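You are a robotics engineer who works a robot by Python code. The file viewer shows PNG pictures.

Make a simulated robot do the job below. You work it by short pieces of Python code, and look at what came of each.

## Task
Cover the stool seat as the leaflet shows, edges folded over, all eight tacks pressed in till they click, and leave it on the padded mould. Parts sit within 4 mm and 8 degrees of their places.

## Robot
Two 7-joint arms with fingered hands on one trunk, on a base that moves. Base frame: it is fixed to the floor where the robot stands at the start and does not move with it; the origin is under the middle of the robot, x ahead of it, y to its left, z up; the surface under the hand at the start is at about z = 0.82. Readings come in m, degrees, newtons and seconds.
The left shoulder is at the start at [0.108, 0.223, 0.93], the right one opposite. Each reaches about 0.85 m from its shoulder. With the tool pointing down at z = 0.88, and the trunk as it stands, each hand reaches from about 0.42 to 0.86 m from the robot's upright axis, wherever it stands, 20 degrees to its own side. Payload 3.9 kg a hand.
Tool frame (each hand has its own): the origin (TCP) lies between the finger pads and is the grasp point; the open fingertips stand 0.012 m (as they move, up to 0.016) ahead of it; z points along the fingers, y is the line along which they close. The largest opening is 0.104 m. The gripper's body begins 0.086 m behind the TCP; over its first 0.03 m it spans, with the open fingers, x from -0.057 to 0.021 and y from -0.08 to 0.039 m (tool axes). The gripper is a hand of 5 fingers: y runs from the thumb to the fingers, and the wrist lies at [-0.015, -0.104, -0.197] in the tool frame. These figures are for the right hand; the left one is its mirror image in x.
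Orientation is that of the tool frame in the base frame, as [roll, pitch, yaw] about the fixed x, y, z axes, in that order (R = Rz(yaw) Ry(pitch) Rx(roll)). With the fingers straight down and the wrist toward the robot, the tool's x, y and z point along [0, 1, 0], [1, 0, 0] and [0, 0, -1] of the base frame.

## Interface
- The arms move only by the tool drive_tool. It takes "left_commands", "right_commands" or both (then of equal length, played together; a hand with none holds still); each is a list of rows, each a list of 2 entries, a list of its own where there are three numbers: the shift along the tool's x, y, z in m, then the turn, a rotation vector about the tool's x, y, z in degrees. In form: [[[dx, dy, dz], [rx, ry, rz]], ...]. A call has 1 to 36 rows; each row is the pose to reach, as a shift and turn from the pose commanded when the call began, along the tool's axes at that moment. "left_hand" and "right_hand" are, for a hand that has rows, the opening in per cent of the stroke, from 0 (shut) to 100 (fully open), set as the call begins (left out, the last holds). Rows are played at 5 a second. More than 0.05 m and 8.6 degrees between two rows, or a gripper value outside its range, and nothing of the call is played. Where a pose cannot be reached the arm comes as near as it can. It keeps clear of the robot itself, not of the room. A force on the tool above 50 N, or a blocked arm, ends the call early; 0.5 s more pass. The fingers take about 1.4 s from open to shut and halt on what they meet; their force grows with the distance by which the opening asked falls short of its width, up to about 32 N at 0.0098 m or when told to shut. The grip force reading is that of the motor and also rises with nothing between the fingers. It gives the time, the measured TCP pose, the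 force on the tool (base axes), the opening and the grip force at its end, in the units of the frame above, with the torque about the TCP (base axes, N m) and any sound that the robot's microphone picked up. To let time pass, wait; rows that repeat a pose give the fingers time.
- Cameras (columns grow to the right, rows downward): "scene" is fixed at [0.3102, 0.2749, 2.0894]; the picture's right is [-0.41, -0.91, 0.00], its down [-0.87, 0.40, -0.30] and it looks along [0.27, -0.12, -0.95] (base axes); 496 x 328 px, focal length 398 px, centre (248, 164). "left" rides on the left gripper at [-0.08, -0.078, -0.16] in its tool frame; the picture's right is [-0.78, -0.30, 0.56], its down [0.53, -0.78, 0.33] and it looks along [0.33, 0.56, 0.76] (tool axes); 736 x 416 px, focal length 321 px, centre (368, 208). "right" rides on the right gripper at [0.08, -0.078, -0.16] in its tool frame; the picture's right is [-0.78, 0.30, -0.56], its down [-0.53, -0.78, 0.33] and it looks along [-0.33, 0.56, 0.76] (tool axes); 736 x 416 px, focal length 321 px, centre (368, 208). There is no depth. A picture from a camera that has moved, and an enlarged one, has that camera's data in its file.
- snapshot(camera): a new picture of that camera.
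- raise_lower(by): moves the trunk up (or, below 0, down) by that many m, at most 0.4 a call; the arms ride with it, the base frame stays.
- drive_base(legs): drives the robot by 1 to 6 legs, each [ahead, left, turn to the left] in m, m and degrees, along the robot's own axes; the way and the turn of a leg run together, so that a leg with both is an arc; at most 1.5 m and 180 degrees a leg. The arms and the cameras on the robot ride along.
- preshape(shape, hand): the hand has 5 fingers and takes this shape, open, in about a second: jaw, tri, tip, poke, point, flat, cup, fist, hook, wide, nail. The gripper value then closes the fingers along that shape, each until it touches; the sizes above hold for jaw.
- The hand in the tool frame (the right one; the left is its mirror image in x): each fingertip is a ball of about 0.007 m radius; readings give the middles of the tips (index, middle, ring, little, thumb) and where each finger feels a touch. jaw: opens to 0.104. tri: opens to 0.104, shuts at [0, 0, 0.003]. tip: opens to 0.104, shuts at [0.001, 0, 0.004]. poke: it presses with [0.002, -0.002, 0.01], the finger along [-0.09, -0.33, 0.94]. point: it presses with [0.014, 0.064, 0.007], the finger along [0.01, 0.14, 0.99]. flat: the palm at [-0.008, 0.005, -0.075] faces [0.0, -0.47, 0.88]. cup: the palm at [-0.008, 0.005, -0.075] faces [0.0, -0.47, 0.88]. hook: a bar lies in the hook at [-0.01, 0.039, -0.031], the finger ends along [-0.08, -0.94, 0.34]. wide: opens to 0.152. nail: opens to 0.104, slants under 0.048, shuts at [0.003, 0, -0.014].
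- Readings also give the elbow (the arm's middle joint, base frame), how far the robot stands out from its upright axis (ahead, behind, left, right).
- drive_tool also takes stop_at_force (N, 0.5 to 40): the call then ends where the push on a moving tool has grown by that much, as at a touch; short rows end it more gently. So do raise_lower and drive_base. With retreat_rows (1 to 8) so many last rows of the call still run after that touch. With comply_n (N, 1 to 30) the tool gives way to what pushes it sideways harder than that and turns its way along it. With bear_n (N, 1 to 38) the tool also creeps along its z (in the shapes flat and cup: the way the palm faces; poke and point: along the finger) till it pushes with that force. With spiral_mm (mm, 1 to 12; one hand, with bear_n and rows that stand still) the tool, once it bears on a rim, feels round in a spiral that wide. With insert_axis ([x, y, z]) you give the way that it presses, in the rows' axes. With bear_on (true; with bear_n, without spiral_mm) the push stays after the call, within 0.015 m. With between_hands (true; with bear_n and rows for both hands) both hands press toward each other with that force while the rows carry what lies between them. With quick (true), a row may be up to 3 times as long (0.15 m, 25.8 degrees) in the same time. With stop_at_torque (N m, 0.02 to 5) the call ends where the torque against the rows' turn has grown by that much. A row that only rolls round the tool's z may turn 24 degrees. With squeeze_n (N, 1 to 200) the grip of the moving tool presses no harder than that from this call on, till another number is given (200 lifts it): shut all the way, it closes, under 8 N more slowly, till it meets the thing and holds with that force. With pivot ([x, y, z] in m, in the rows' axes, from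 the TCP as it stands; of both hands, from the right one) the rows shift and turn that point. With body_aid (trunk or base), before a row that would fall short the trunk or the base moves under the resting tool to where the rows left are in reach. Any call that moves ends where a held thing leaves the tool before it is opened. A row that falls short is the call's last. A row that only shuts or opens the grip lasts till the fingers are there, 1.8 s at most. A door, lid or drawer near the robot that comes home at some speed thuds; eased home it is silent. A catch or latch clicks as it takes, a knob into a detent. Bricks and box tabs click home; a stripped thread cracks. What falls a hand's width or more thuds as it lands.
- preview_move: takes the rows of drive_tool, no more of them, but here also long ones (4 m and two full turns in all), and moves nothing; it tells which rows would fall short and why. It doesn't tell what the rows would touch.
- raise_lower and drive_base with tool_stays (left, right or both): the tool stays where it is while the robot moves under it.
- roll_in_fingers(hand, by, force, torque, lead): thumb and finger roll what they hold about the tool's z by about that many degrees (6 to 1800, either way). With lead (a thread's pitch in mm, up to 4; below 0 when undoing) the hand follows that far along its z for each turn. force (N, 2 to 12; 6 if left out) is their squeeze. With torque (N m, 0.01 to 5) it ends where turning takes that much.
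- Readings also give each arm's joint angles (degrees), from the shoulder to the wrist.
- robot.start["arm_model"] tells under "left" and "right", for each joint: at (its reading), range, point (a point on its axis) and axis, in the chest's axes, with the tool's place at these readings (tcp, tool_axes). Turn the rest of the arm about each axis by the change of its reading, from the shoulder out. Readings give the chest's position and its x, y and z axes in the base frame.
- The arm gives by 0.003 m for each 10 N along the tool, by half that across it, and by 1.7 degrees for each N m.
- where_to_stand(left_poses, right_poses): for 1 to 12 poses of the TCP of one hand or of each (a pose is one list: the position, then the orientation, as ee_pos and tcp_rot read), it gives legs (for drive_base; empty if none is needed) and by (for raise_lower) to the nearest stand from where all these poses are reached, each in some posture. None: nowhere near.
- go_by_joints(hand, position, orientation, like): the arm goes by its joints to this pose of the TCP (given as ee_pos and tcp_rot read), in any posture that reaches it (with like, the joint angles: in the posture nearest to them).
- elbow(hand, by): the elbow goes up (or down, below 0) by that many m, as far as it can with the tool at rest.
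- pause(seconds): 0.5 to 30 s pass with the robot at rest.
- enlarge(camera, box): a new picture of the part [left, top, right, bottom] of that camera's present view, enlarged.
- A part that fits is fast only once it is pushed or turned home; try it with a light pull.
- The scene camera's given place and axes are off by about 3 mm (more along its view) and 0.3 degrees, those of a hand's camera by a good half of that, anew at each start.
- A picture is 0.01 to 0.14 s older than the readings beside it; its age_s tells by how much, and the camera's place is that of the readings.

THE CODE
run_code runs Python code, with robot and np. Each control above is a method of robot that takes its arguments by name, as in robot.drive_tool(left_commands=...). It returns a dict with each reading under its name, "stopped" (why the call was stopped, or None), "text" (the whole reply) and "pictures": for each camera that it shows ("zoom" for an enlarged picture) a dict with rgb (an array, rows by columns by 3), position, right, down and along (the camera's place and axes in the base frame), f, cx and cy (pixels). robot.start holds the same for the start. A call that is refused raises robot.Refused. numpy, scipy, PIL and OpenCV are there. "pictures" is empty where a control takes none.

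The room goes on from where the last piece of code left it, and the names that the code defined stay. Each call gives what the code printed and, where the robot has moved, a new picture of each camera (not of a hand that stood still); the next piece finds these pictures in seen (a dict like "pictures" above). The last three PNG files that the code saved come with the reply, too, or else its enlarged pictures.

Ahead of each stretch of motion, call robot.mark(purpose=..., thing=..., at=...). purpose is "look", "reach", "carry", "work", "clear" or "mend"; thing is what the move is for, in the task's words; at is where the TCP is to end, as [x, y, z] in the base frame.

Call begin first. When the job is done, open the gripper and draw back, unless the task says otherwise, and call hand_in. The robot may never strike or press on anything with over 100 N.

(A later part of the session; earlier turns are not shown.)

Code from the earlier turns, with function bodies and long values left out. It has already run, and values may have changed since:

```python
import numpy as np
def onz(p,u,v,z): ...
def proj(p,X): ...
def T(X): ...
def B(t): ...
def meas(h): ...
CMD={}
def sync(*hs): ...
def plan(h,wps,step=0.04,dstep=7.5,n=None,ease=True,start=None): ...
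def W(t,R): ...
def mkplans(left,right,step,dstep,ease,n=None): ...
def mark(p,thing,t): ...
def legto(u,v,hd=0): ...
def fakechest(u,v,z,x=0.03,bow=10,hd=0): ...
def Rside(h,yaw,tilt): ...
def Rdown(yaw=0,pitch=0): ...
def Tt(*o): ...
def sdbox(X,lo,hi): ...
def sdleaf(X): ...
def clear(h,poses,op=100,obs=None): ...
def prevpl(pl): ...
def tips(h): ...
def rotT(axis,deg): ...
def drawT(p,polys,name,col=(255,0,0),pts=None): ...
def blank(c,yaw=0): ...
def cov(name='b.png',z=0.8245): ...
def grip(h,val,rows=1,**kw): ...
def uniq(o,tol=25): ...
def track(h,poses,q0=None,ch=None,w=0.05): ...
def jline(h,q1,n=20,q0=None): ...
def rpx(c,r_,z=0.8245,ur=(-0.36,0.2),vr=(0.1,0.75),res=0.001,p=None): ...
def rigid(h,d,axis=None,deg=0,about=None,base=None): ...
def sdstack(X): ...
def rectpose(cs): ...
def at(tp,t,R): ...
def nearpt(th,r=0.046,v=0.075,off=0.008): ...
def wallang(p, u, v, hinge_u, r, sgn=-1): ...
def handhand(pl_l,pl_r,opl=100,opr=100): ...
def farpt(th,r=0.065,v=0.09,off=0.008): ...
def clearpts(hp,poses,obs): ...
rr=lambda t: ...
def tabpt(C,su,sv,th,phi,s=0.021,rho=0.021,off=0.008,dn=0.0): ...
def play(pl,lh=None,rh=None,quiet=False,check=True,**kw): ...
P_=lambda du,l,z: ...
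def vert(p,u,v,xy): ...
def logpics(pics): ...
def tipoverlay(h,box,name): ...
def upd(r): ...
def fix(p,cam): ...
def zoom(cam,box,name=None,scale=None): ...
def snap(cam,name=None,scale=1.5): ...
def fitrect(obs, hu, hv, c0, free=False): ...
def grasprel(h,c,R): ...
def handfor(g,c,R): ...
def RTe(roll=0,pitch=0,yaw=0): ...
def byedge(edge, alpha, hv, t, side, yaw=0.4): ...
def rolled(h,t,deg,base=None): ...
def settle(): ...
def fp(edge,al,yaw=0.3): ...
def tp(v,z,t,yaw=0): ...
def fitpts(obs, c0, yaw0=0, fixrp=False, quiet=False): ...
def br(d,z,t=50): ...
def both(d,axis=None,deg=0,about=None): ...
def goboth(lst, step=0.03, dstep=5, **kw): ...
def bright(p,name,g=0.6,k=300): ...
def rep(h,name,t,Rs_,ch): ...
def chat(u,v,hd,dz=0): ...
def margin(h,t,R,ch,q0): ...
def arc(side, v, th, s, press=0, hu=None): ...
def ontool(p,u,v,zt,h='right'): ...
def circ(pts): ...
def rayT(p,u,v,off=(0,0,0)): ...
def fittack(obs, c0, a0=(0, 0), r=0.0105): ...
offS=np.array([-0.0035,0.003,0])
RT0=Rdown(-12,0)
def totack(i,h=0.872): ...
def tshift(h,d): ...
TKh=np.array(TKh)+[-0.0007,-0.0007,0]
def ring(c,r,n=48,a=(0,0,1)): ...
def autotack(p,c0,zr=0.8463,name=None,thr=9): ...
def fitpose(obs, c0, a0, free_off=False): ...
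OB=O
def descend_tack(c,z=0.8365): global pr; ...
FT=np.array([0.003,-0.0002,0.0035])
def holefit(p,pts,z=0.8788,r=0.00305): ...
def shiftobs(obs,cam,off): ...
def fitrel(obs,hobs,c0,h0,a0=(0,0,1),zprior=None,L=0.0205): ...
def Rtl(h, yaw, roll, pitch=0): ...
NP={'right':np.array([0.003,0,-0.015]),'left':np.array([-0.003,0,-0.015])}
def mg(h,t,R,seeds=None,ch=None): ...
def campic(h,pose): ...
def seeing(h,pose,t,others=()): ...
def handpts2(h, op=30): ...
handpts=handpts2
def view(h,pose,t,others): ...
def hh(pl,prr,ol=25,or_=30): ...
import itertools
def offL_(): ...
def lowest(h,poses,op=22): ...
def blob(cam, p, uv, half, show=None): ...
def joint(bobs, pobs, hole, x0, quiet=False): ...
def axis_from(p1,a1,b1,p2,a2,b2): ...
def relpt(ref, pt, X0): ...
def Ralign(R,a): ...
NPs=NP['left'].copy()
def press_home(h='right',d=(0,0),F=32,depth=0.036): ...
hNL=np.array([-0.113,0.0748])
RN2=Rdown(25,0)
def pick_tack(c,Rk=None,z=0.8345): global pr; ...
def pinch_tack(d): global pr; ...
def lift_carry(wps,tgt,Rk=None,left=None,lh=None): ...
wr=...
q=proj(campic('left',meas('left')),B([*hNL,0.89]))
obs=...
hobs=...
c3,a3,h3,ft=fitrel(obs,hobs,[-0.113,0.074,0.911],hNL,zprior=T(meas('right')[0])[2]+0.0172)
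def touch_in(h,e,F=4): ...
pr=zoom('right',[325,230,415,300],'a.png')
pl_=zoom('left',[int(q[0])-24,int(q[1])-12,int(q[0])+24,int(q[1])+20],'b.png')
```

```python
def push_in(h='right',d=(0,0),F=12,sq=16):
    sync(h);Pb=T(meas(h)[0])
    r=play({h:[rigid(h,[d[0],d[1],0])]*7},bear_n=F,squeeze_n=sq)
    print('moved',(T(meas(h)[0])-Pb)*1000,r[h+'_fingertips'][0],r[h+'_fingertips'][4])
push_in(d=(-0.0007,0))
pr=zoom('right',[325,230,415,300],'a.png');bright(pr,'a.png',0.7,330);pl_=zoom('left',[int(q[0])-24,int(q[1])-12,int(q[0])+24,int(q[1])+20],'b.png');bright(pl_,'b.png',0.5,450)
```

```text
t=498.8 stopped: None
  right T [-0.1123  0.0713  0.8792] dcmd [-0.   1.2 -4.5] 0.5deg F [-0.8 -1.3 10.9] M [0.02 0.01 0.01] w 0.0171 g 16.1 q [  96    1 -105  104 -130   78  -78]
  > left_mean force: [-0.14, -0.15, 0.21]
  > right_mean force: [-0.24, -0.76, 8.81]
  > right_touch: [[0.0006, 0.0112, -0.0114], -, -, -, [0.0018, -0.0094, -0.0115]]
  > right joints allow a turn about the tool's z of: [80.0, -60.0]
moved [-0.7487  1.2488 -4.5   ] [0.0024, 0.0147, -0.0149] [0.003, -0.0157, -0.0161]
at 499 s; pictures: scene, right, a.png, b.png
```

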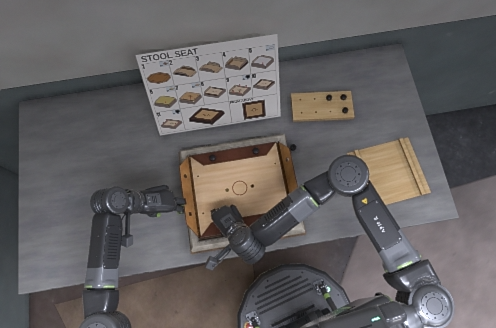

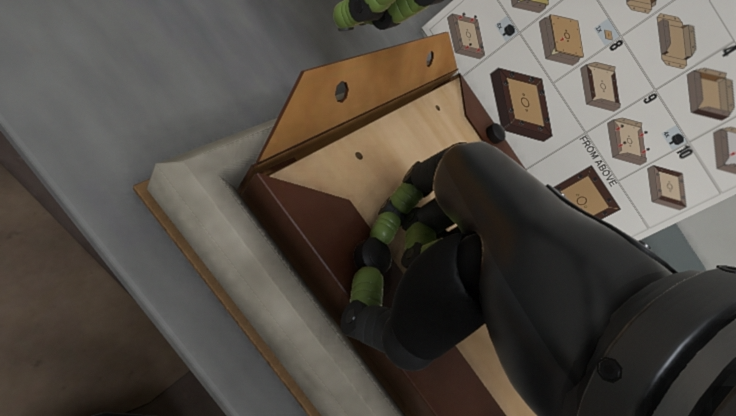

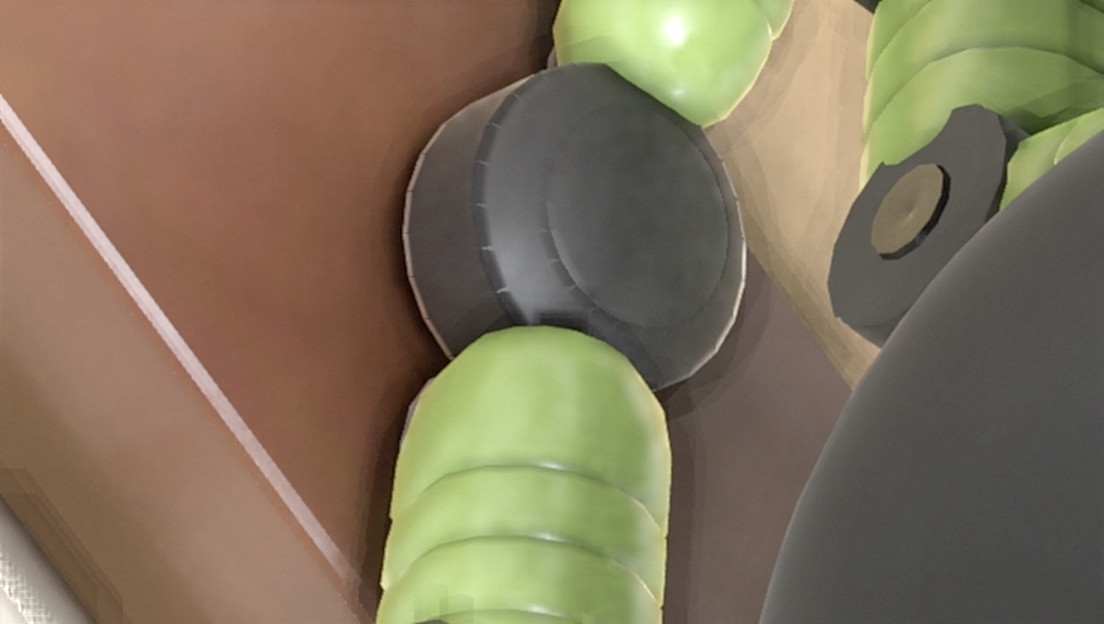

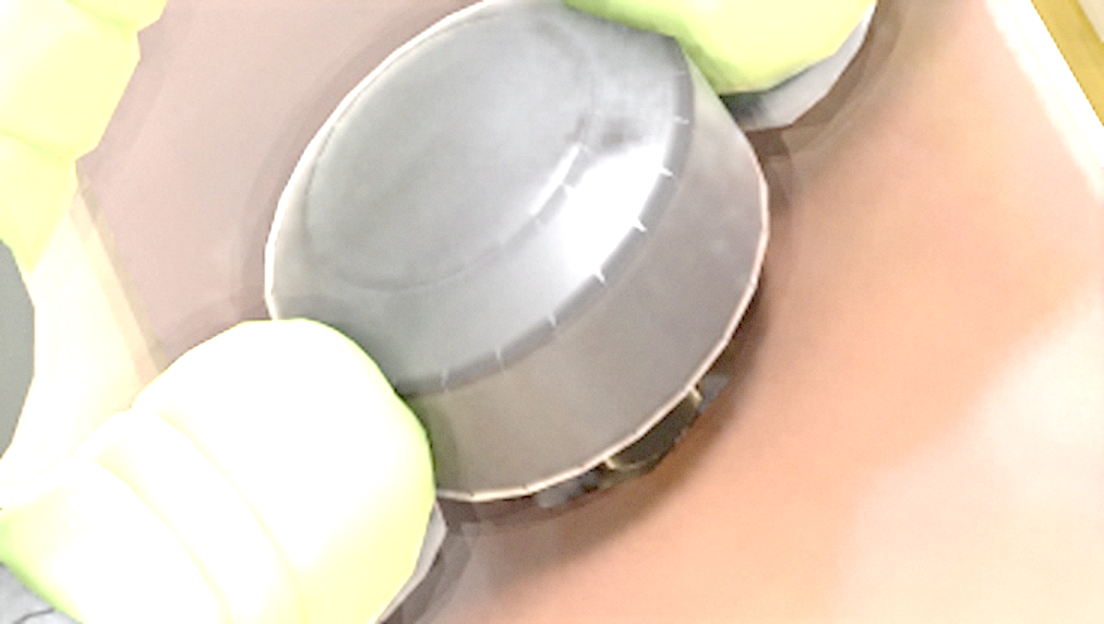

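```python
def release_over(h='right',rise=0.0215,op=27,zmin=0.892):
    sync(h);t0=T(meas(h)[0]);mark('work','tack',t0+[0,0,0.004])
    r=play({h:[rigid(h,[0,0,rise*a]) for a in(0.18,0.42,0.75,1)]},**{h[0]+'h':op})
    t=T(meas(h)[0]);sync(h)
    if t[2]<zmin: raise RuntimeError('low')
    r=play({h:[CMD[h]]},**{h[0]+'h':0},squeeze_n=12,quiet=True);print(r[h+'_fingertips'][0],r[h+'_fingertips'][4],r.get(h+'_touch'))
    return t0-t
d=release_over()
pr=zoom('right',[325,230,415,300],'a.png');bright(pr,'a.png',0.7,330);pl_=zoom('left',[int(q[0])-30,int(q[1])-20,int(q[0])+30,int(q[1])+20],'b.png');bright(pl_,'b.png',0.6,380)
```

```text
t=500.1 stopped: None
  right T [-0.1117  0.0703  0.8951] dcmd [ 0.6 -1.1 -5.6] 0.9deg F [-0.4  0.8 -0.1] M [-0.02  0.03  0.  ] w 0.0283 g 0.0 q [  98    1 -104  104 -127   79  -80]
  > right joints allow a turn about the tool's z of: [80.0, -60.0]
[0.0034, 0.0054, -0.0128] [0.0021, -0.0065, -0.0131] None
at 502 s; pictures: scene, right, a.png, b.png
```

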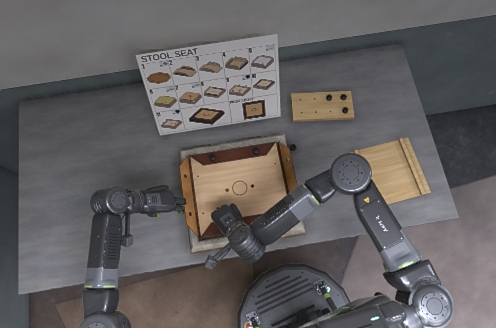

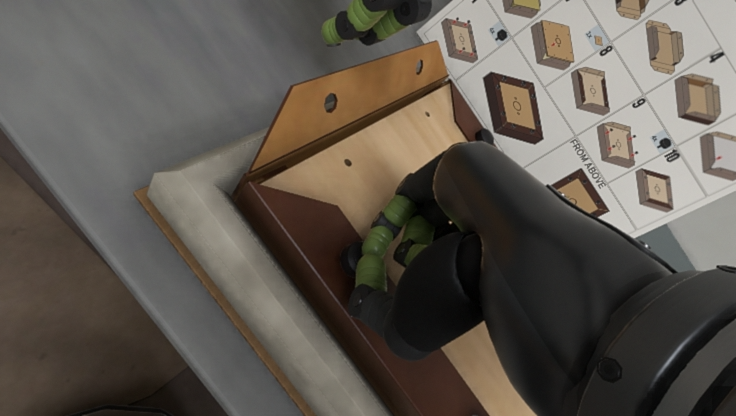

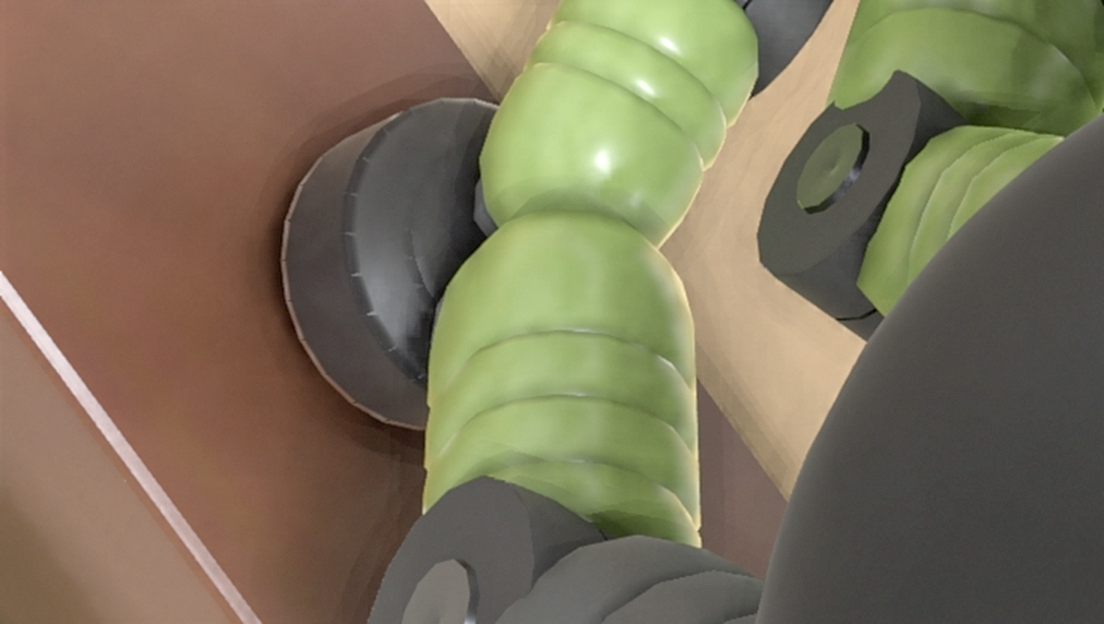

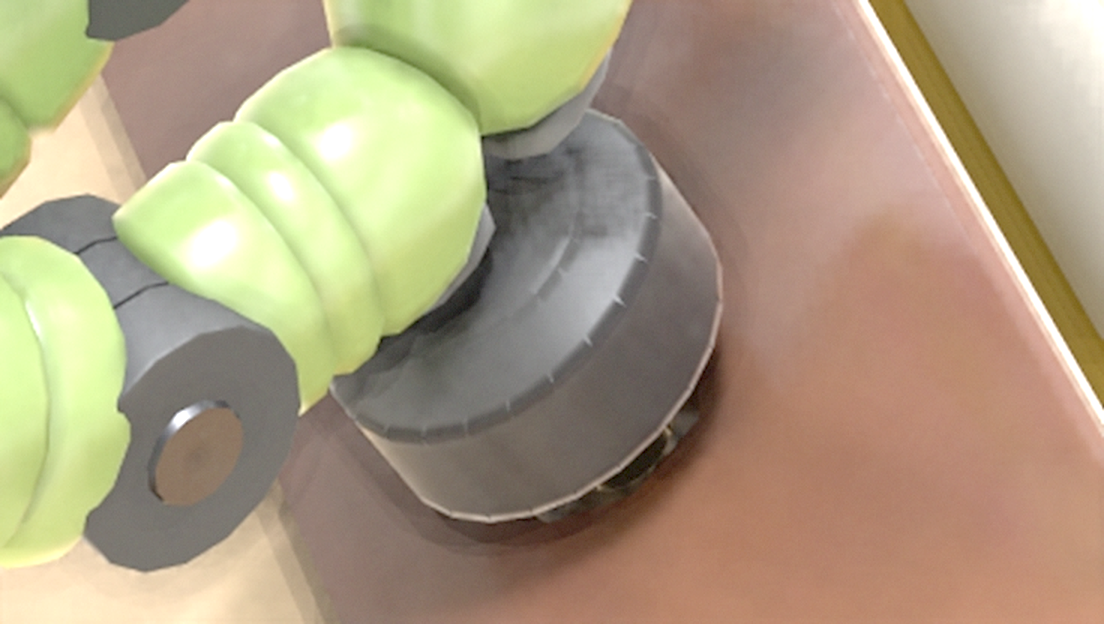

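```python
r=press_home('right',d=(-0.001,0.0005),depth=0.0405)
pl_=zoom('left',[int(q[0])-30,int(q[1])-20,int(q[0])+30,int(q[1])+20],'b.png');bright(pl_,'b.png',0.6,380)
```

```text
t=503.9 stopped: stopped in row 8 (right hand): the force on the tool changed by as much as was asked; the commanded pose now lies on the row's line, as far along as the tool got
  right T [-0.1107  0.0747  0.887 ] dcmd [ 2.   3.8 32.4] 1.0deg F [0.  0.6 5.8] M [ 0.04 -0.02 -0.02] w 0.0 g 11.8 q [  97    1 -105  104 -130   79  -78]
  > right joints allow a turn about the tool's z of: [80.0, -60.0]
  > heard: snap
  > stopped in row 8 (right hand): the force on the tool changed by as much as was asked; the commanded pose now lies on the row's line, as far along as the tool got
at 504 s; pictures: scene, right, b.png
```

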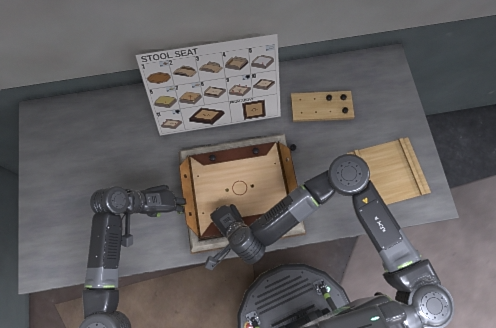

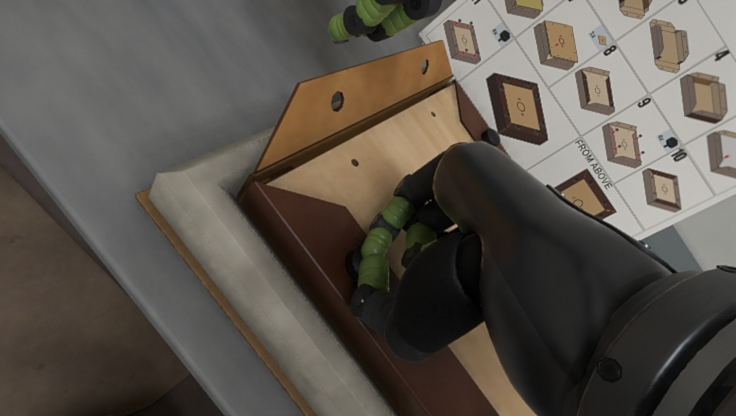

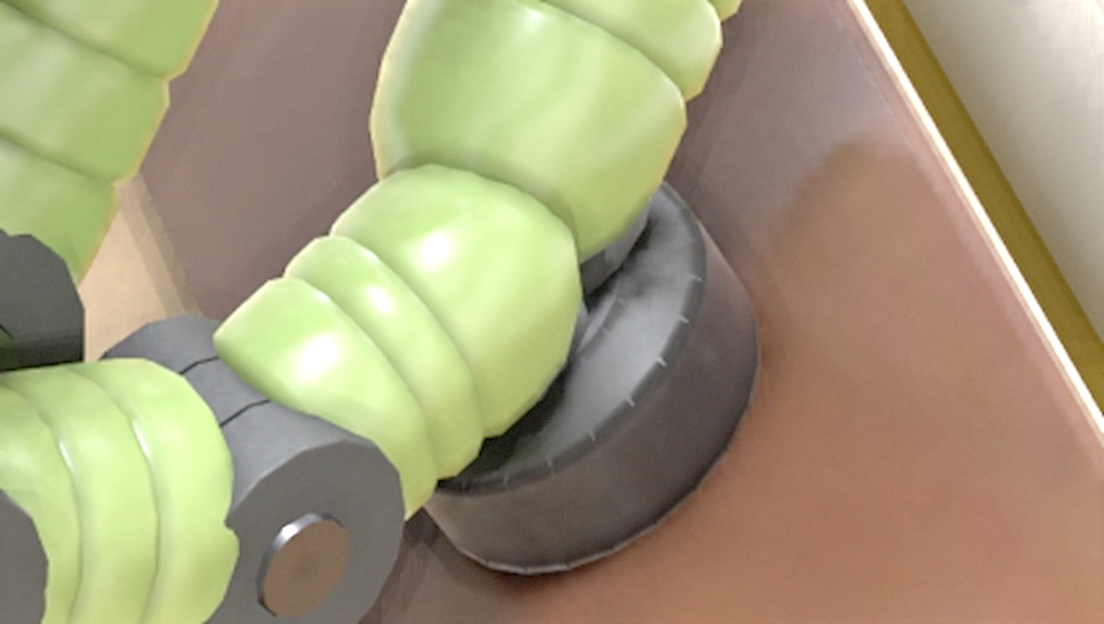

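```python
sync()
prA=zoom('right',[230,20,480,200],'a.png');bright(prA,'a.png',0.8,300)
ps=zoom('scene',[170,130,320,240],'c.png')
hLF=np.array([0.057,0.128]);hLN=np.array([-0.063,0.128]);hRF=np.array([0.0575,-0.1195]);hRN=np.array([-0.0625,-0.12])
for nm,t in(('LF',hLF),('LN',hLN),('RF',hRF),('RN',hRN)): print(nm,[(y,mg('right',[*t,0.9],Rdown(y,0))) for y in(-15,0,15,30,45,60)])
thL=np.array([0,-0.031,0.003]);NP['left']=thL
res=[]
for uh,yl,ro,yr in itertools.product((-0.085,-0.04),(-70,-85,-100,-115),(0,-15,-30),(15,30,45,60)):
    pL=at(thL,[uh,0.121,0.892],Rtl('left',yl,ro,8));pR=at(FT,[*hLF,0.882],Rdown(yr,0));c_=hh(pL,pR,45,25)
    if c_>0.02:
        qq,D,az,el,occ=view('left',pL,[*hLF,0.882],[('right',at(FT,[*hLF,0.889],Rdown(yr,0)),22)])
        res.append((uh,yl,ro,yr,round(float(c_),3),qq.round(0).tolist(),round(float(D),2),round(az),round(el),round(float(occ),3)))
for x in res:
    if 0<x[5][0]<736 and 0<x[5][1]<416: print(x,mg('left',[x[0],0.121,0.892],Rtl('left',x[1],x[2],8)))
print(len(res));NP['left']=NPs
```

```text
LF [(-15, 'X1'), (0, '7(q2)'), (15, '13(q2)'), (30, '17(q2)'), (45, '20(q2)'), (60, '6(q7)')]
LN [(-15, '3(q2)'), (0, '8(q2)'), (15, '13(q2)'), (30, '18(q2)'), (45, '22(q2)'), (60, '25(q2)')]
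RF [(-15, '33(q6)'), (0, '36(q5)'), (15, '34(q5)'), (30, '38(q5)'), (45, '32(q7)'), (60, '5(q7)')]
RN [(-15, '24(q4)'), (0, '20(q4)'), (15, '18(q4)'), (30, '18(q4)'), (45, '19(q4)'), (60, '23(q4)')]
(-0.085, -70, -30, 15, 0.022, [328.0, 330.0], 0.32, -180, 19, -0.013) 24(q4)
(-0.085, -70, -30, 30, 0.032, [328.0, 330.0], 0.32, -180, 19, -0.013) 24(q4)
(-0.085, -70, -30, 45, 0.02, [328.0, 330.0], 0.32, -180, 19, -0.013) 24(q4)
(-0.085, -85, -30, 15, 0.028, [330.0, 375.0], 0.32, 172, 19, 0.001) 30(q4)
(-0.085, -85, -30, 30, 0.027, [330.0, 375.0], 0.32, 172, 19, 0.001) 30(q4)
(-0.085, -85, -30, 45, 0.02, [330.0, 375.0], 0.32, 172, 19, 0.001) 30(q4)
(-0.085, -85, -30, 60, 0.022, [330.0, 375.0], 0.32, 172, 19, 0.001) 30(q4)
10
at 504 s; pictures: a.png, c.png
```

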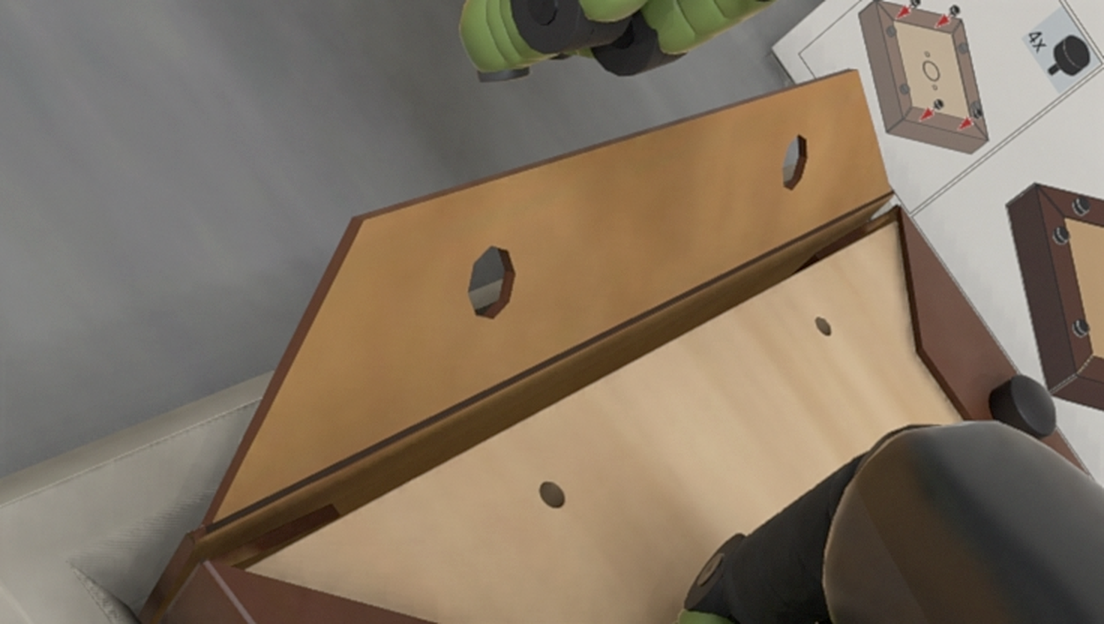

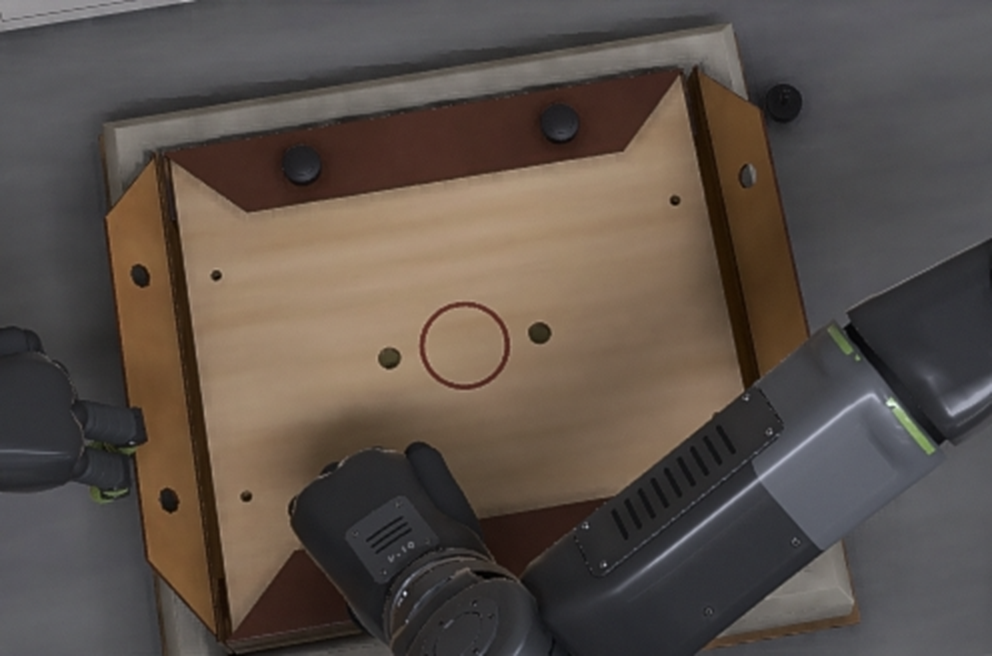

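```python
BN=np.array([0,0,0.004])
def search_hold(side,holes,uhs,yls,yrs,pts=(0,15,30,40),ros=(-35,-20,0,20)):
    res=[];NP['left']=BN
    for (nm,hole),uh,yl,pt,ro,yr in itertools.product(holes,uhs,yls,pts,ros,yrs):
        if abs(uh-hole[0])<0.07: continue
        Rl=Rtl('left',yl,ro,pt);pL=at(BN,[uh,0.004+side*0.121,0.894],Rl);pR=at(FT,[*hole,0.882],Rdown(yr,0));c_=hh(pL,pR,0,25)
        if c_<0.025: continue
        qq,D,az,el,occ=view('left',pL,[*hole,0.883],[('right',at(FT,[*hole,0.889],Rdown(yr,0)),22)])
        if not(25<qq[0]<710 and 20<qq[1]<396) or occ<0.002: continue
        v1=campic('left',pL)['position']-B([*hole,0.883]);v2=campic('right',pR)['position']-B([*hole,0.883]);ang=np.degrees(np.arccos(v1@v2/np.linalg.norm(v1)/np.linalg.norm(v2)))
        a_=handpts('left',0);Z=(pL[0]+a_[:,:3]@pL[1].T)[:,2]-a_[:,3];lowz=Z[a_[:,2]<-0.02].min()
        if ang>30 and lowz>0.9: res.append((nm,uh,yl,pt,ro,yr,round(float(c_),3),qq.round(0).tolist(),round(float(D),2),round(az),round(el),round(float(occ),3),round(ang),round(float(lowz),3)))
    return res
res=search_hold(1,[('LF',hLF),('LN',hLN)],(-0.088,-0.035,0.03,0.082),(-55,-70,-85,-100,-115),(15,30,45))
print(len(res));res.sort(key=lambda x:-min(x[6],0.045)-x[11]*1.5-x[10]*0.0006)
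for x in res[:16]: print(x,mg('left',[x[1],0.125,0.894],Rtl('left',x[2],x[4],x[3])))
print('RIGHT FLAP')
res=search_hold(-1,[('RF',hRF),('RN',hRN)],(-0.088,-0.035,0.03,0.082),(-30,-45,-60,-75,-90),(-15,0,15,30),ros=(-20,0,20,35))
print(len(res));res.sort(key=lambda x:-min(x[6],0.045)-x[11]*1.5-x[10]*0.0006)
for x in res[:16]: print(x,mg('left',[x[1],-0.117,0.894],Rtl('left',x[2],x[4],x[3])))
NP['left']=NPs
```

```text
45
('LN', 0.082, -55, 15, 20, 15, 0.078, [703.0, 334.0], 0.2, 56, 58, 0.008, 47, 0.906) X1
('LN', 0.082, -85, 0, -20, 15, 0.034, [652.0, 95.0], 0.15, 83, 65, 0.011, 32, 0.912) 46(q6)
('LN', 0.082, -85, 15, 0, 15, 0.068, [656.0, 152.0], 0.19, 63, 51, 0.009, 49, 0.907) X8
('LN', 0.082, -100, 0, 0, 15, 0.06, [592.0, 105.0], 0.21, 48, 56, 0.006, 52, 0.914) X15
('LN', 0.082, -85, 15, -20, 15, 0.041, [654.0, 95.0], 0.15, 87, 50, 0.011, 37, 0.906) 43(q6)
('LN', 0.082, -85, 0, 0, 15, 0.067, [651.0, 153.0], 0.2, 49, 63, 0.003, 46, 0.914) 12(q4)
('LN', 0.082, -70, 15, 20, 15, 0.087, [670.0, 257.0], 0.21, 51, 51, 0.007, 54, 0.906) X27
('LN', 0.082, -85, 15, 0, 30, 0.06, [656.0, 152.0], 0.19, 63, 51, 0.007, 55, 0.907) X8
('LN', 0.082, -85, 0, -20, 30, 0.032, [652.0, 95.0], 0.15, 83, 65, 0.01, 38, 0.912) 46(q6)
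('LN', 0.03, -70, 15, 20, 15, 0.036, [550.0, 267.0], 0.2, 73, 56, 0.01, 41, 0.906) 18(q6)
('LN', 0.082, -100, 15, -20, 15, 0.043, [587.0, 53.0], 0.17, 75, 41, 0.01, 50, 0.906) 26(q6)
('LN', 0.082, -115, 0, 0, 15, 0.053, [532.0, 80.0], 0.23, 44, 50, 0.005, 58, 0.914) X28
('LN', 0.03, -55, 15, 20, 30, 0.03, [555.0, 310.0], 0.19, 85, 62, 0.01, 39, 0.906) 34(q6)
('LN', 0.082, -100, 15, 0, 15, 0.065, [597.0, 115.0], 0.21, 56, 44, 0.007, 57, 0.907) X30
('LN', 0.03, -55, 15, 20, 15, 0.028, [555.0, 310.0], 0.19, 85, 62, 0.011, 32, 0.906) 34(q6)
('LN', 0.082, -100, 0, -20, 15, 0.033, [576.0, 43.0], 0.17, 73, 54, 0.01, 42, 0.912) 34(q6)
RIGHT FLAP
103
('RN', 0.082, -75, 0, 0, -15, 0.053, [676.0, 189.0], 0.19, 51, 67, 0.011, 33, 0.914) 21(q2)
('RN', 0.082, -75, 0, 0, 0, 0.063, [676.0, 189.0], 0.19, 51, 67, 0.009, 38, 0.914) 21(q2)
('RN', 0.082, -45, 15, 20, 0, 0.066, [708.0, 382.0], 0.19, 60, 62, 0.01, 37, 0.906) 32(q2)
('RN', 0.082, -90, 0, 0, -15, 0.066, [621.0, 127.0], 0.2, 51, 59, 0.011, 35, 0.914) 11(q2)
('RN', 0.082, -45, 15, 20, -15, 0.043, [708.0, 382.0], 0.19, 60, 62, 0.011, 31, 0.906) 32(q2)
('RN', 0.082, -45, 0, 20, -15, 0.082, [673.0, 386.0], 0.21, 30, 65, 0.008, 41, 0.912) 24(q2)
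('RN', 0.082, -45, 15, 20, 15, 0.067, [708.0, 382.0], 0.19, 60, 62, 0.009, 43, 0.906) 32(q2)
('RN', 0.03, -75, 0, 20, -15, 0.04, [537.0, 247.0], 0.21, 54, 65, 0.011, 32, 0.912) 19(q2)
('RN', 0.082, -90, 0, 0, 0, 0.075, [621.0, 127.0], 0.2, 51, 59, 0.01, 42, 0.914) 11(q2)
('RN', 0.082, -60, 0, 20, -15, 0.087, [666.0, 302.0], 0.22, 34, 61, 0.009, 42, 0.912) 12(q2)
('RN', 0.082, -75, 15, 0, 0, 0.061, [684.0, 183.0], 0.18, 69, 55, 0.011, 36, 0.907) 27(q2)
('RN', 0.082, -60, 15, 20, -15, 0.066, [687.0, 293.0], 0.2, 56, 54, 0.011, 35, 0.906) 22(q2)
('RN', 0.082, -75, 15, 0, 15, 0.071, [684.0, 183.0], 0.18, 69, 55, 0.01, 43, 0.907) 27(q2)
('RN', 0.082, -60, 15, 20, 0, 0.083, [687.0, 293.0], 0.2, 56, 54, 0.01, 43, 0.906) 22(q2)
('RN', 0.03, -45, 0, 35, -15, 0.038, [529.0, 342.0], 0.21, 54, 63, 0.011, 33, 0.908) 30(q2)
('RN', 0.082, -45, 15, 35, -15, 0.078, [671.0, 384.0], 0.21, 54, 51, 0.011, 38, 0.902) 24(q2)
at 504 s; pictures: none, as the robot has not moved
```

```python
print('L foot',T(onz(prA,205,527,0.883)),T(onz(prA,890,190,0.883)),'board edge',T(onz(prA,243,570,0.8795)),T(onz(prA,895,222,0.8795)))
for (a,b) in(((358,218),(148,560)),((852,70),(108,217))):
    o1,d1=rayT(prA,*a);o2,d2=rayT(ps,*b,offS);A=np.vstack([np.eye(3)-np.outer(d,d) for d in(d1,d2)]);X=np.linalg.lstsq(A,np.r_[A[:3]@o1,A[3:]@o2],rcond=None)[0];print('corner',X)
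for z in(0.905,0.91): print('R corner',T(onz(ps,760,106,z))+offS,T(onz(ps,808,335,z))+offS)
print('R foot',T(onz(ps,700,72,0.883))+offS,T(onz(ps,756,380,0.883))+offS)
def arcv(side,u,th,s,hv,w=0.0092,hz=0.8822):
    t=np.radians(th);p=np.array([hv,hz])+s*np.array([-side*np.sin(t),np.cos(t)])+w*np.array([side*np.cos(t),np.sin(t)]);return np.array([u,p[0],p[1]])
iB=np.array([-0.009,0.003,0.004]);RhL=Rtl('left',-85,-16,12)
thR2=np.array([0,-0.038,0.003]);RhR=Rdown(33,15)
ths=[-55,-40,-20,0,20,40,60,75,90];ss=[0.031,0.031,0.030,0.030,0.029,0.029,0.028,0.027,0.027]
aL=[arcv(1,0.073,t,s,np.interp(t,[-40,40,90],[0.153,0.150,0.148]),np.interp(t,[-20,20,90],[0.016,0.011,0.0095])) for t,s in zip(ths,ss)]
aR=[arcv(-1,0.0,t,s,np.interp(t,[-40,40,90],[-0.147,-0.143,-0.141]),0.0095) for t,s in zip(ths,ss)]
print(np.round(aL,4),np.round(aR,4))
for h,pts,tp,R_ in(('left',aL,iB,RhL),('right',aR,thR2,RhR)):
    NPo=NP[h];NP[h]=tp;print(h,[mg(h,p_,R_) for p_ in pts[::2]]);NP[h]=NPo
```

```text
L foot [-0.1308  0.1507  0.883 ] [0.132  0.1522 0.883 ] board edge [-0.128   0.1426  0.8795] [0.1299 0.1433 0.8795]
corner [-0.0933  0.1766  0.9141]
corner [0.0871 0.1767 0.9135]
R corner [ 0.0942 -0.1709  0.905 ] [-0.0327 -0.1708  0.905 ]
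R corner [ 0.0925 -0.1701  0.91  ] [-0.0338 -0.17    0.91  ]
R foot [ 0.1262 -0.1463  0.883 ] [-0.0469 -0.1429  0.883 ]
[[0.073  0.1876 0.8869]
 [0.073  0.1852 0.8957]
 [0.073  0.1775 0.9049]
 [0.073  0.165  0.9122]
 [0.073  0.1512 0.9132]
 [0.073  0.1395 0.9112]
 [0.073  0.13   0.905 ]
 [0.073  0.1251 0.8987]
 [0.073  0.121  0.8917]] [[ 0.     -0.1778  0.8922]
 [ 0.     -0.1742  0.8998]
 [ 0.     -0.1652  0.9071]
 [ 0.     -0.1545  0.9122]
 [ 0.     -0.143   0.9127]
 [ 0.     -0.1316  0.9105]
 [ 0.     -0.1227  0.9044]
 [ 0.     -0.118   0.8984]
 [ 0.     -0.114   0.8917]]
left ['32(q6)', '33(q6)', '35(q6)', '38(q6)', '39(q6)']
right ['15(q5)', '17(q5)', '18(q5)', '16(q5)', '14(q5)']
at 504 s; pictures: none, as the robot has not moved
```

```python
sync()
tr=T(CMD['right'][0]);tl=T(CMD['left'][0])
sL=np.array([0.073,0.203,0.904]);sR=np.array([0.0,-0.191,0.905])
wr=[W(tr+[0.002,-0.003,0.03],RN2),at(thR2,[-0.06,-0.09,0.96],Rdown(29,8)),at(thR2,sR+[-0.004,0.002,0.04],RhR),at(thR2,sR,RhR)]
wl=[at(iB,[0.02,0.218,0.928],Rtl('left',-85,-8,6)),at(iB,sL,RhL)]
pl=mkplans(wl,wr,0.035,7,True);handhand(pl['left'],pl['right'],45,60);prevpl(pl)
mark('reach','cover',T(wr[-1][0]))
r=play(pl,lh=0,rh=60,squeeze_n=10)
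print(tips('left')[[0,1,4]],tips('right')[[0,4]],r['right_fingertips'])
ps=zoom('scene',[160,125,340,245],'c.png')
```

```text
hand-hand (0.0624, 0, [-0.006, 0.047, -0.035], [0.007, 0.047, -0.044])
every row is in reach
t=506.8 stopped: None
  left T [0.0791 0.2096 0.91  ] dcmd [-1.1  1.7  0.4] 0.5deg F [-0.  -0.6 -0.2] M [0.01 0.01 0.03] w 0.0002 g 10.0 q [  83   30  -76   38  128  -78 -103]
  right T [ 0.0283 -0.1719  0.9168] dcmd [-1.8 -0.4 -0.9] 0.9deg F [-0.  -0.6  0.5] M [ 0.02 -0.04  0.  ] w 0.0623 g 0.1 q [  99   56 -110  125 -148   51 -104]
  > left joints allow a turn about the tool's z of: [10.0, -60.0]
  > right joints allow a turn about the tool's z of: [320.0, -30.0]
[[0.0712 0.2052 0.9039]
 [0.0894 0.2066 0.9112]
 [0.0802 0.212  0.9075]] [[ 0.0583 -0.1516  0.93  ]
 [-0.0045 -0.1931  0.9108]] [[0.0007, 0.0383, -0.0039], [-0.0094, -0.0036, -0.0474], [-0.025, -0.0072, -0.0556], [-0.0365, -0.0098, -0.0615], [-0.0001, -0.0393, -0.0038]]
at 507 s; pictures: scene, right, left, c.png
```

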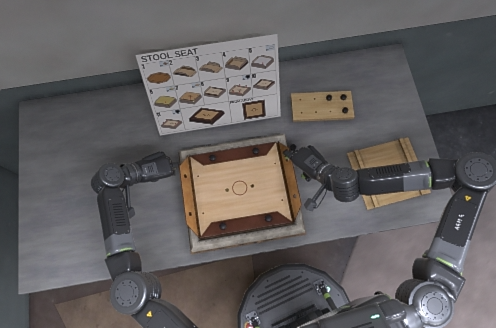

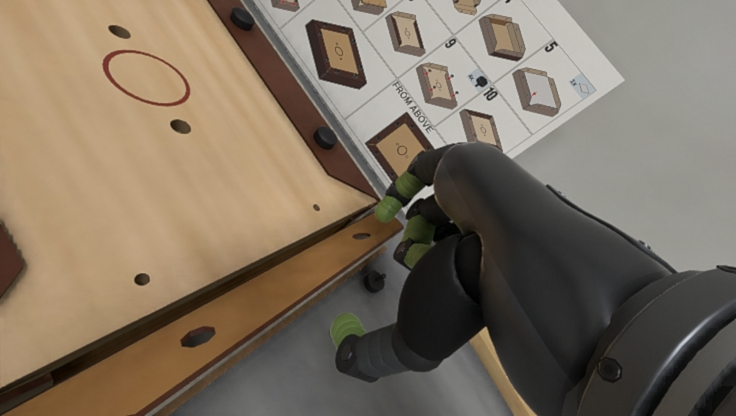

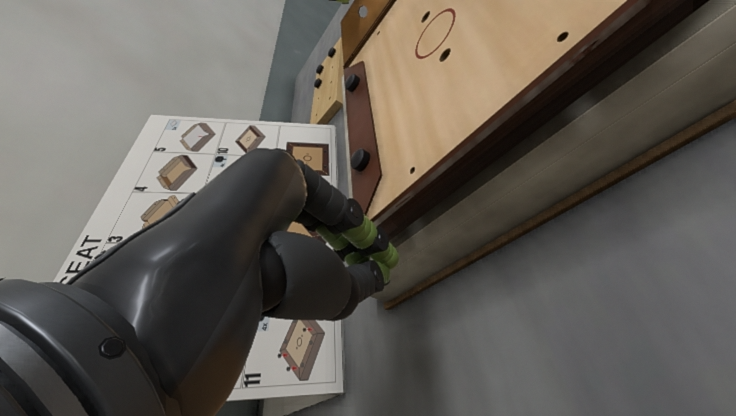

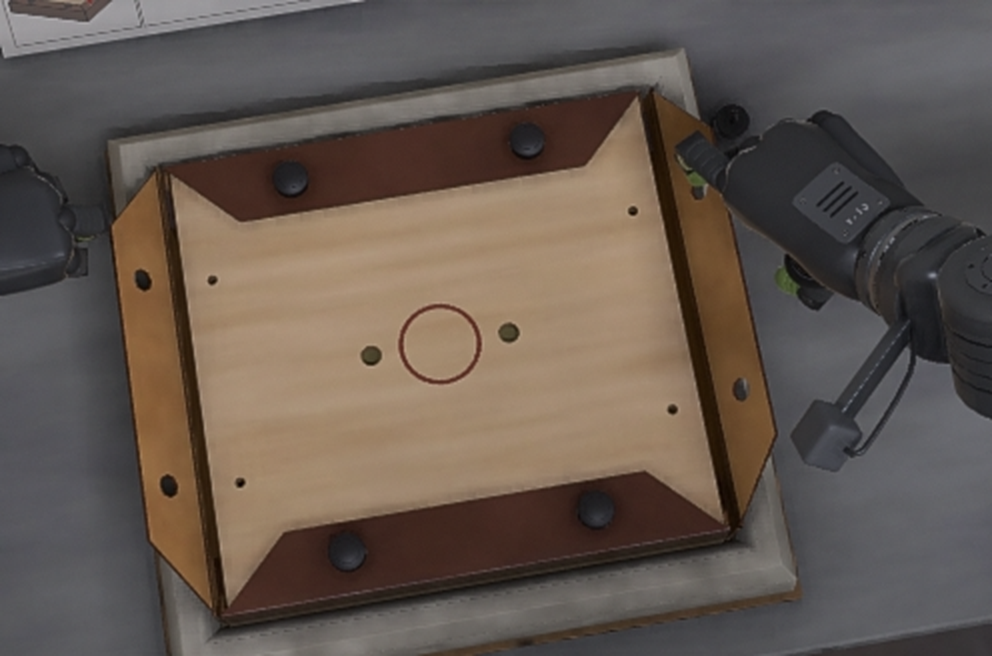

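```python
sync()
thR2=np.array([0,-0.0393,-0.0038])
ptsL=[[0.072,0.191,0.904],[0.072,0.177,0.909],[0.072,0.164,0.9122],[0.072,0.1512,0.9132],[0.072,0.1395,0.9112],[0.072,0.130,0.905],[0.072,0.1251,0.8987],[0.072,0.122,0.8915]]
ptsR=[[-0.003,-0.178,0.9045],[-0.003,-0.166,0.9075],[-0.003,-0.1545,0.9115],[-0.003,-0.143,0.912],[-0.003,-0.1316,0.9095],[-0.003,-0.1227,0.9034],[-0.003,-0.118,0.897],[-0.003,-0.114,0.8895]]
pl=mkplans([at(iB,p_,RhL) for p_ in ptsL],[at(thR2,p_,RhR) for p_ in ptsR],0.0065,7,True);print(len(pl['left']))
for h in pl: pl[h]=pl[h]+[pl[h][-1]]*2
mark('work','cover',T(pl['right'][-1][0]))
r=play(pl)
print(tips('left')[[0,1,4]],tips('right')[[0,4]])
ps=zoom('scene',[160,125,340,245],'c.png')
```

```text
16
t=511.0 stopped: None
  left T [0.0799 0.1271 0.897 ] dcmd [ 0.7  0.2 -0.1] 0.6deg F [0.1 0.5 2.7] M [ 0.05  0.01 -0.02] w 0.0002 g 7.4 q [ 79  31 -77  56 124 -65 -92]
  right T [ 0.0297 -0.0957  0.8982] dcmd [ 0.1 -2.9  2.2] 0.4deg F [-0.8  0.2  7.3] M [-0.16  0.17 -0.01] w 0.0621 g 0.0 q [  93   41 -107  117 -152   56  -97]
  > left_mean force: [0.7, 1.3, 2.36]
  > right_mean force: [-0.84, -0.85, 5.96]
  > right_touch: [-, -, -, -, [-0.0033, -0.0394, 0.0059]]
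  > left joints allow a turn about the tool's z of: [40.0, -40.0]
  > right joints allow a turn about the tool's z of: [320.0, -50.0]
[[0.0744 0.1218 0.8916]
 [0.0902 0.1242 0.8984]
 [0.0812 0.1302 0.8939]] [[ 0.0595 -0.0753  0.9117]
 [-0.0019 -0.1156  0.8927]]
at 511 s; pictures: scene, right, left, c.png
```

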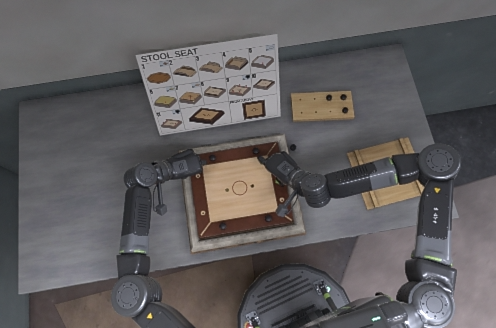

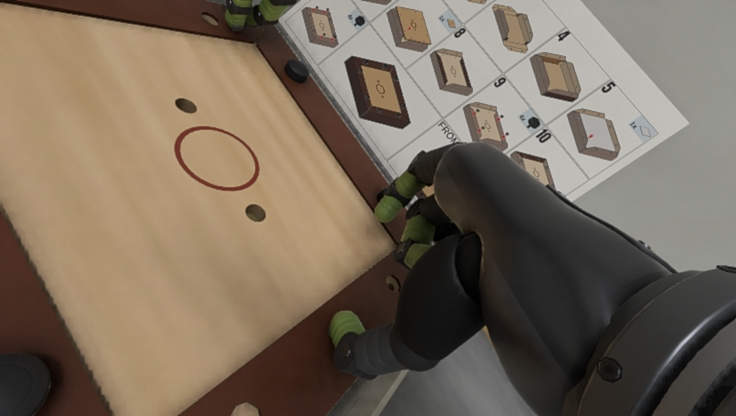

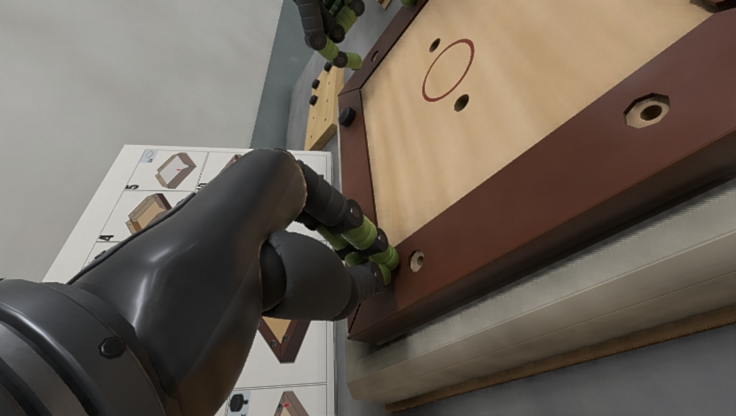

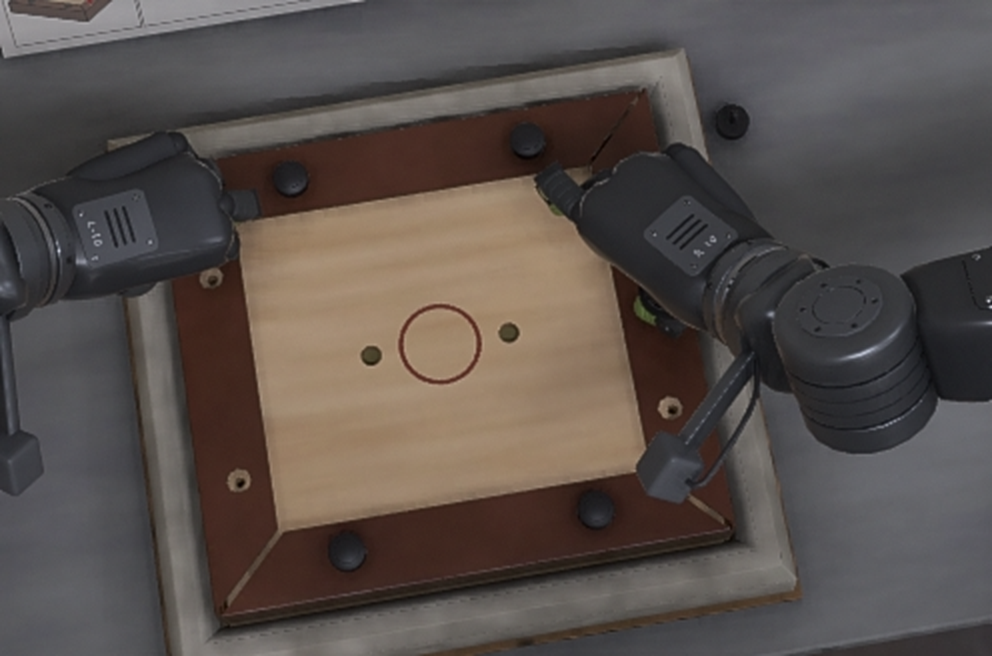

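```python
sync()
tr=T(CMD['right'][0])
wr=[W(tr+[0,-0.006,0.018],RhR),W(tr+[0.012,-0.022,0.05],Rdown(29,13)),W([0.17,-0.26,0.945],Rdown(2,4)),W([0.262,-0.348,0.898],RT0),totack(2,0.872)]
p=plan('right',wr,0.04,7.5);clear('right',p[3:],30);prevpl({'right':p})
L_=[rigid('left',[0,0,-0.0012])]*len(p)
mark('reach','tack',T(totack(2,0.83)[0]))
r=play({'right':p,'left':L_},rh=27)
pr=zoom('right',[305,240,385,300],None);c,n,e=autotack(pr,TKh[2]);print(TKh[2])
assert e<0.3
c,d=pick_tack(c)
pinch_tack(d)
```

```text
right 9 {'table': (0.037, 8, [0.002, 0.023, 0.004]), 'mould': (0.0636, 0, [0.0, -0.023, 0.003]), 'leaflet': (0.1182, 3, [0.006, 0.043, -0.035]), 'stack': (0.0851, 4, [0.0, -0.023, 0.003]), 'box': (0.0269, 0, [0.002, 0.023, 0.004])}
every row is in reach
t=513.9 stopped: None
  right T [ 0.2731 -0.3533  0.8709] dcmd [ 0.5 -0.9 -1.1] 0.3deg F [-0.1 -0.3 -0.2] M [-0.01 -0.    0.01] w 0.029 g 0.1 q [  93   41 -106   58 -113   51 -122]
  left T [0.0781 0.1263 0.8964] dcmd [-1.8 -0.8  0.6] 0.1deg F [0.2 0.1 3.4] M [-0.03  0.02 -0.01] w 0.0002 g 9.7 q [ 80  31 -77  56 124 -65 -92]
  > left joints allow a turn about the tool's z of: [40.0, -50.0]
  > right joints allow a turn about the tool's z of: [50.0, -30.0]
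tack [ 0.2733 -0.3526] n 90 med mm 0.08
[ 0.2729 -0.3524  0.848 ]
tack [ 0.2737 -0.3516] n 90 med mm 0.15
in tool [ 0.0021  0.0002 -0.0107] None None
t=518.0 stopped: None
  right T [ 0.2733 -0.3558  0.831 ] dcmd [-0.5 -1.5 -1.6] 0.1deg F [-0.4  0.9  4. ] M [ 0.01 -0.02  0.02] w 0.0224 g 0.1 q [  89   39 -107   55 -115   47 -120]
  > left_mean force: [0.42, -0.23, 3.26]
  > right_mean force: [0.35, 0.05, 2.11]
  > right_touch: [[0.0058, 0.0144, -0.0069], -, -, -, [0.0002, -0.0186, -0.008]]
  > right joints allow a turn about the tool's z of: [40.0, -20.0]
[[ 0.2912 -0.3563  0.8455]
 [ 0.2547 -0.3498  0.8468]]
t=519.3 stopped: None
  right T [ 0.2733 -0.3558  0.8313] dcmd [0.  0.  0.3] 0.1deg F [ 0.7 -0.1  3.6] M [ 0.03 -0.03 -0.04] w 0.0161 g 8.9 q [  89   39 -107   55 -115   47 -120]
  > left_mean force: [0.3, 0.18, 3.61]
  > right_mean force: [0.74, -0.33, 3.22]
  > right_touch: [[0.0022, 0.0112, -0.0114], -, -, -, [0.0016, -0.0097, -0.0137]]
  > right joints allow a turn about the tool's z of: [40.0, -20.0]
[0.0029, 0.0149, -0.0133] [0.0021, -0.0159, -0.0148] [[ 0.2884 -0.3562  0.8447]
 [ 0.2582 -0.3504  0.846 ]]
at 519 s; pictures: scene, right, b.png, a.png
```

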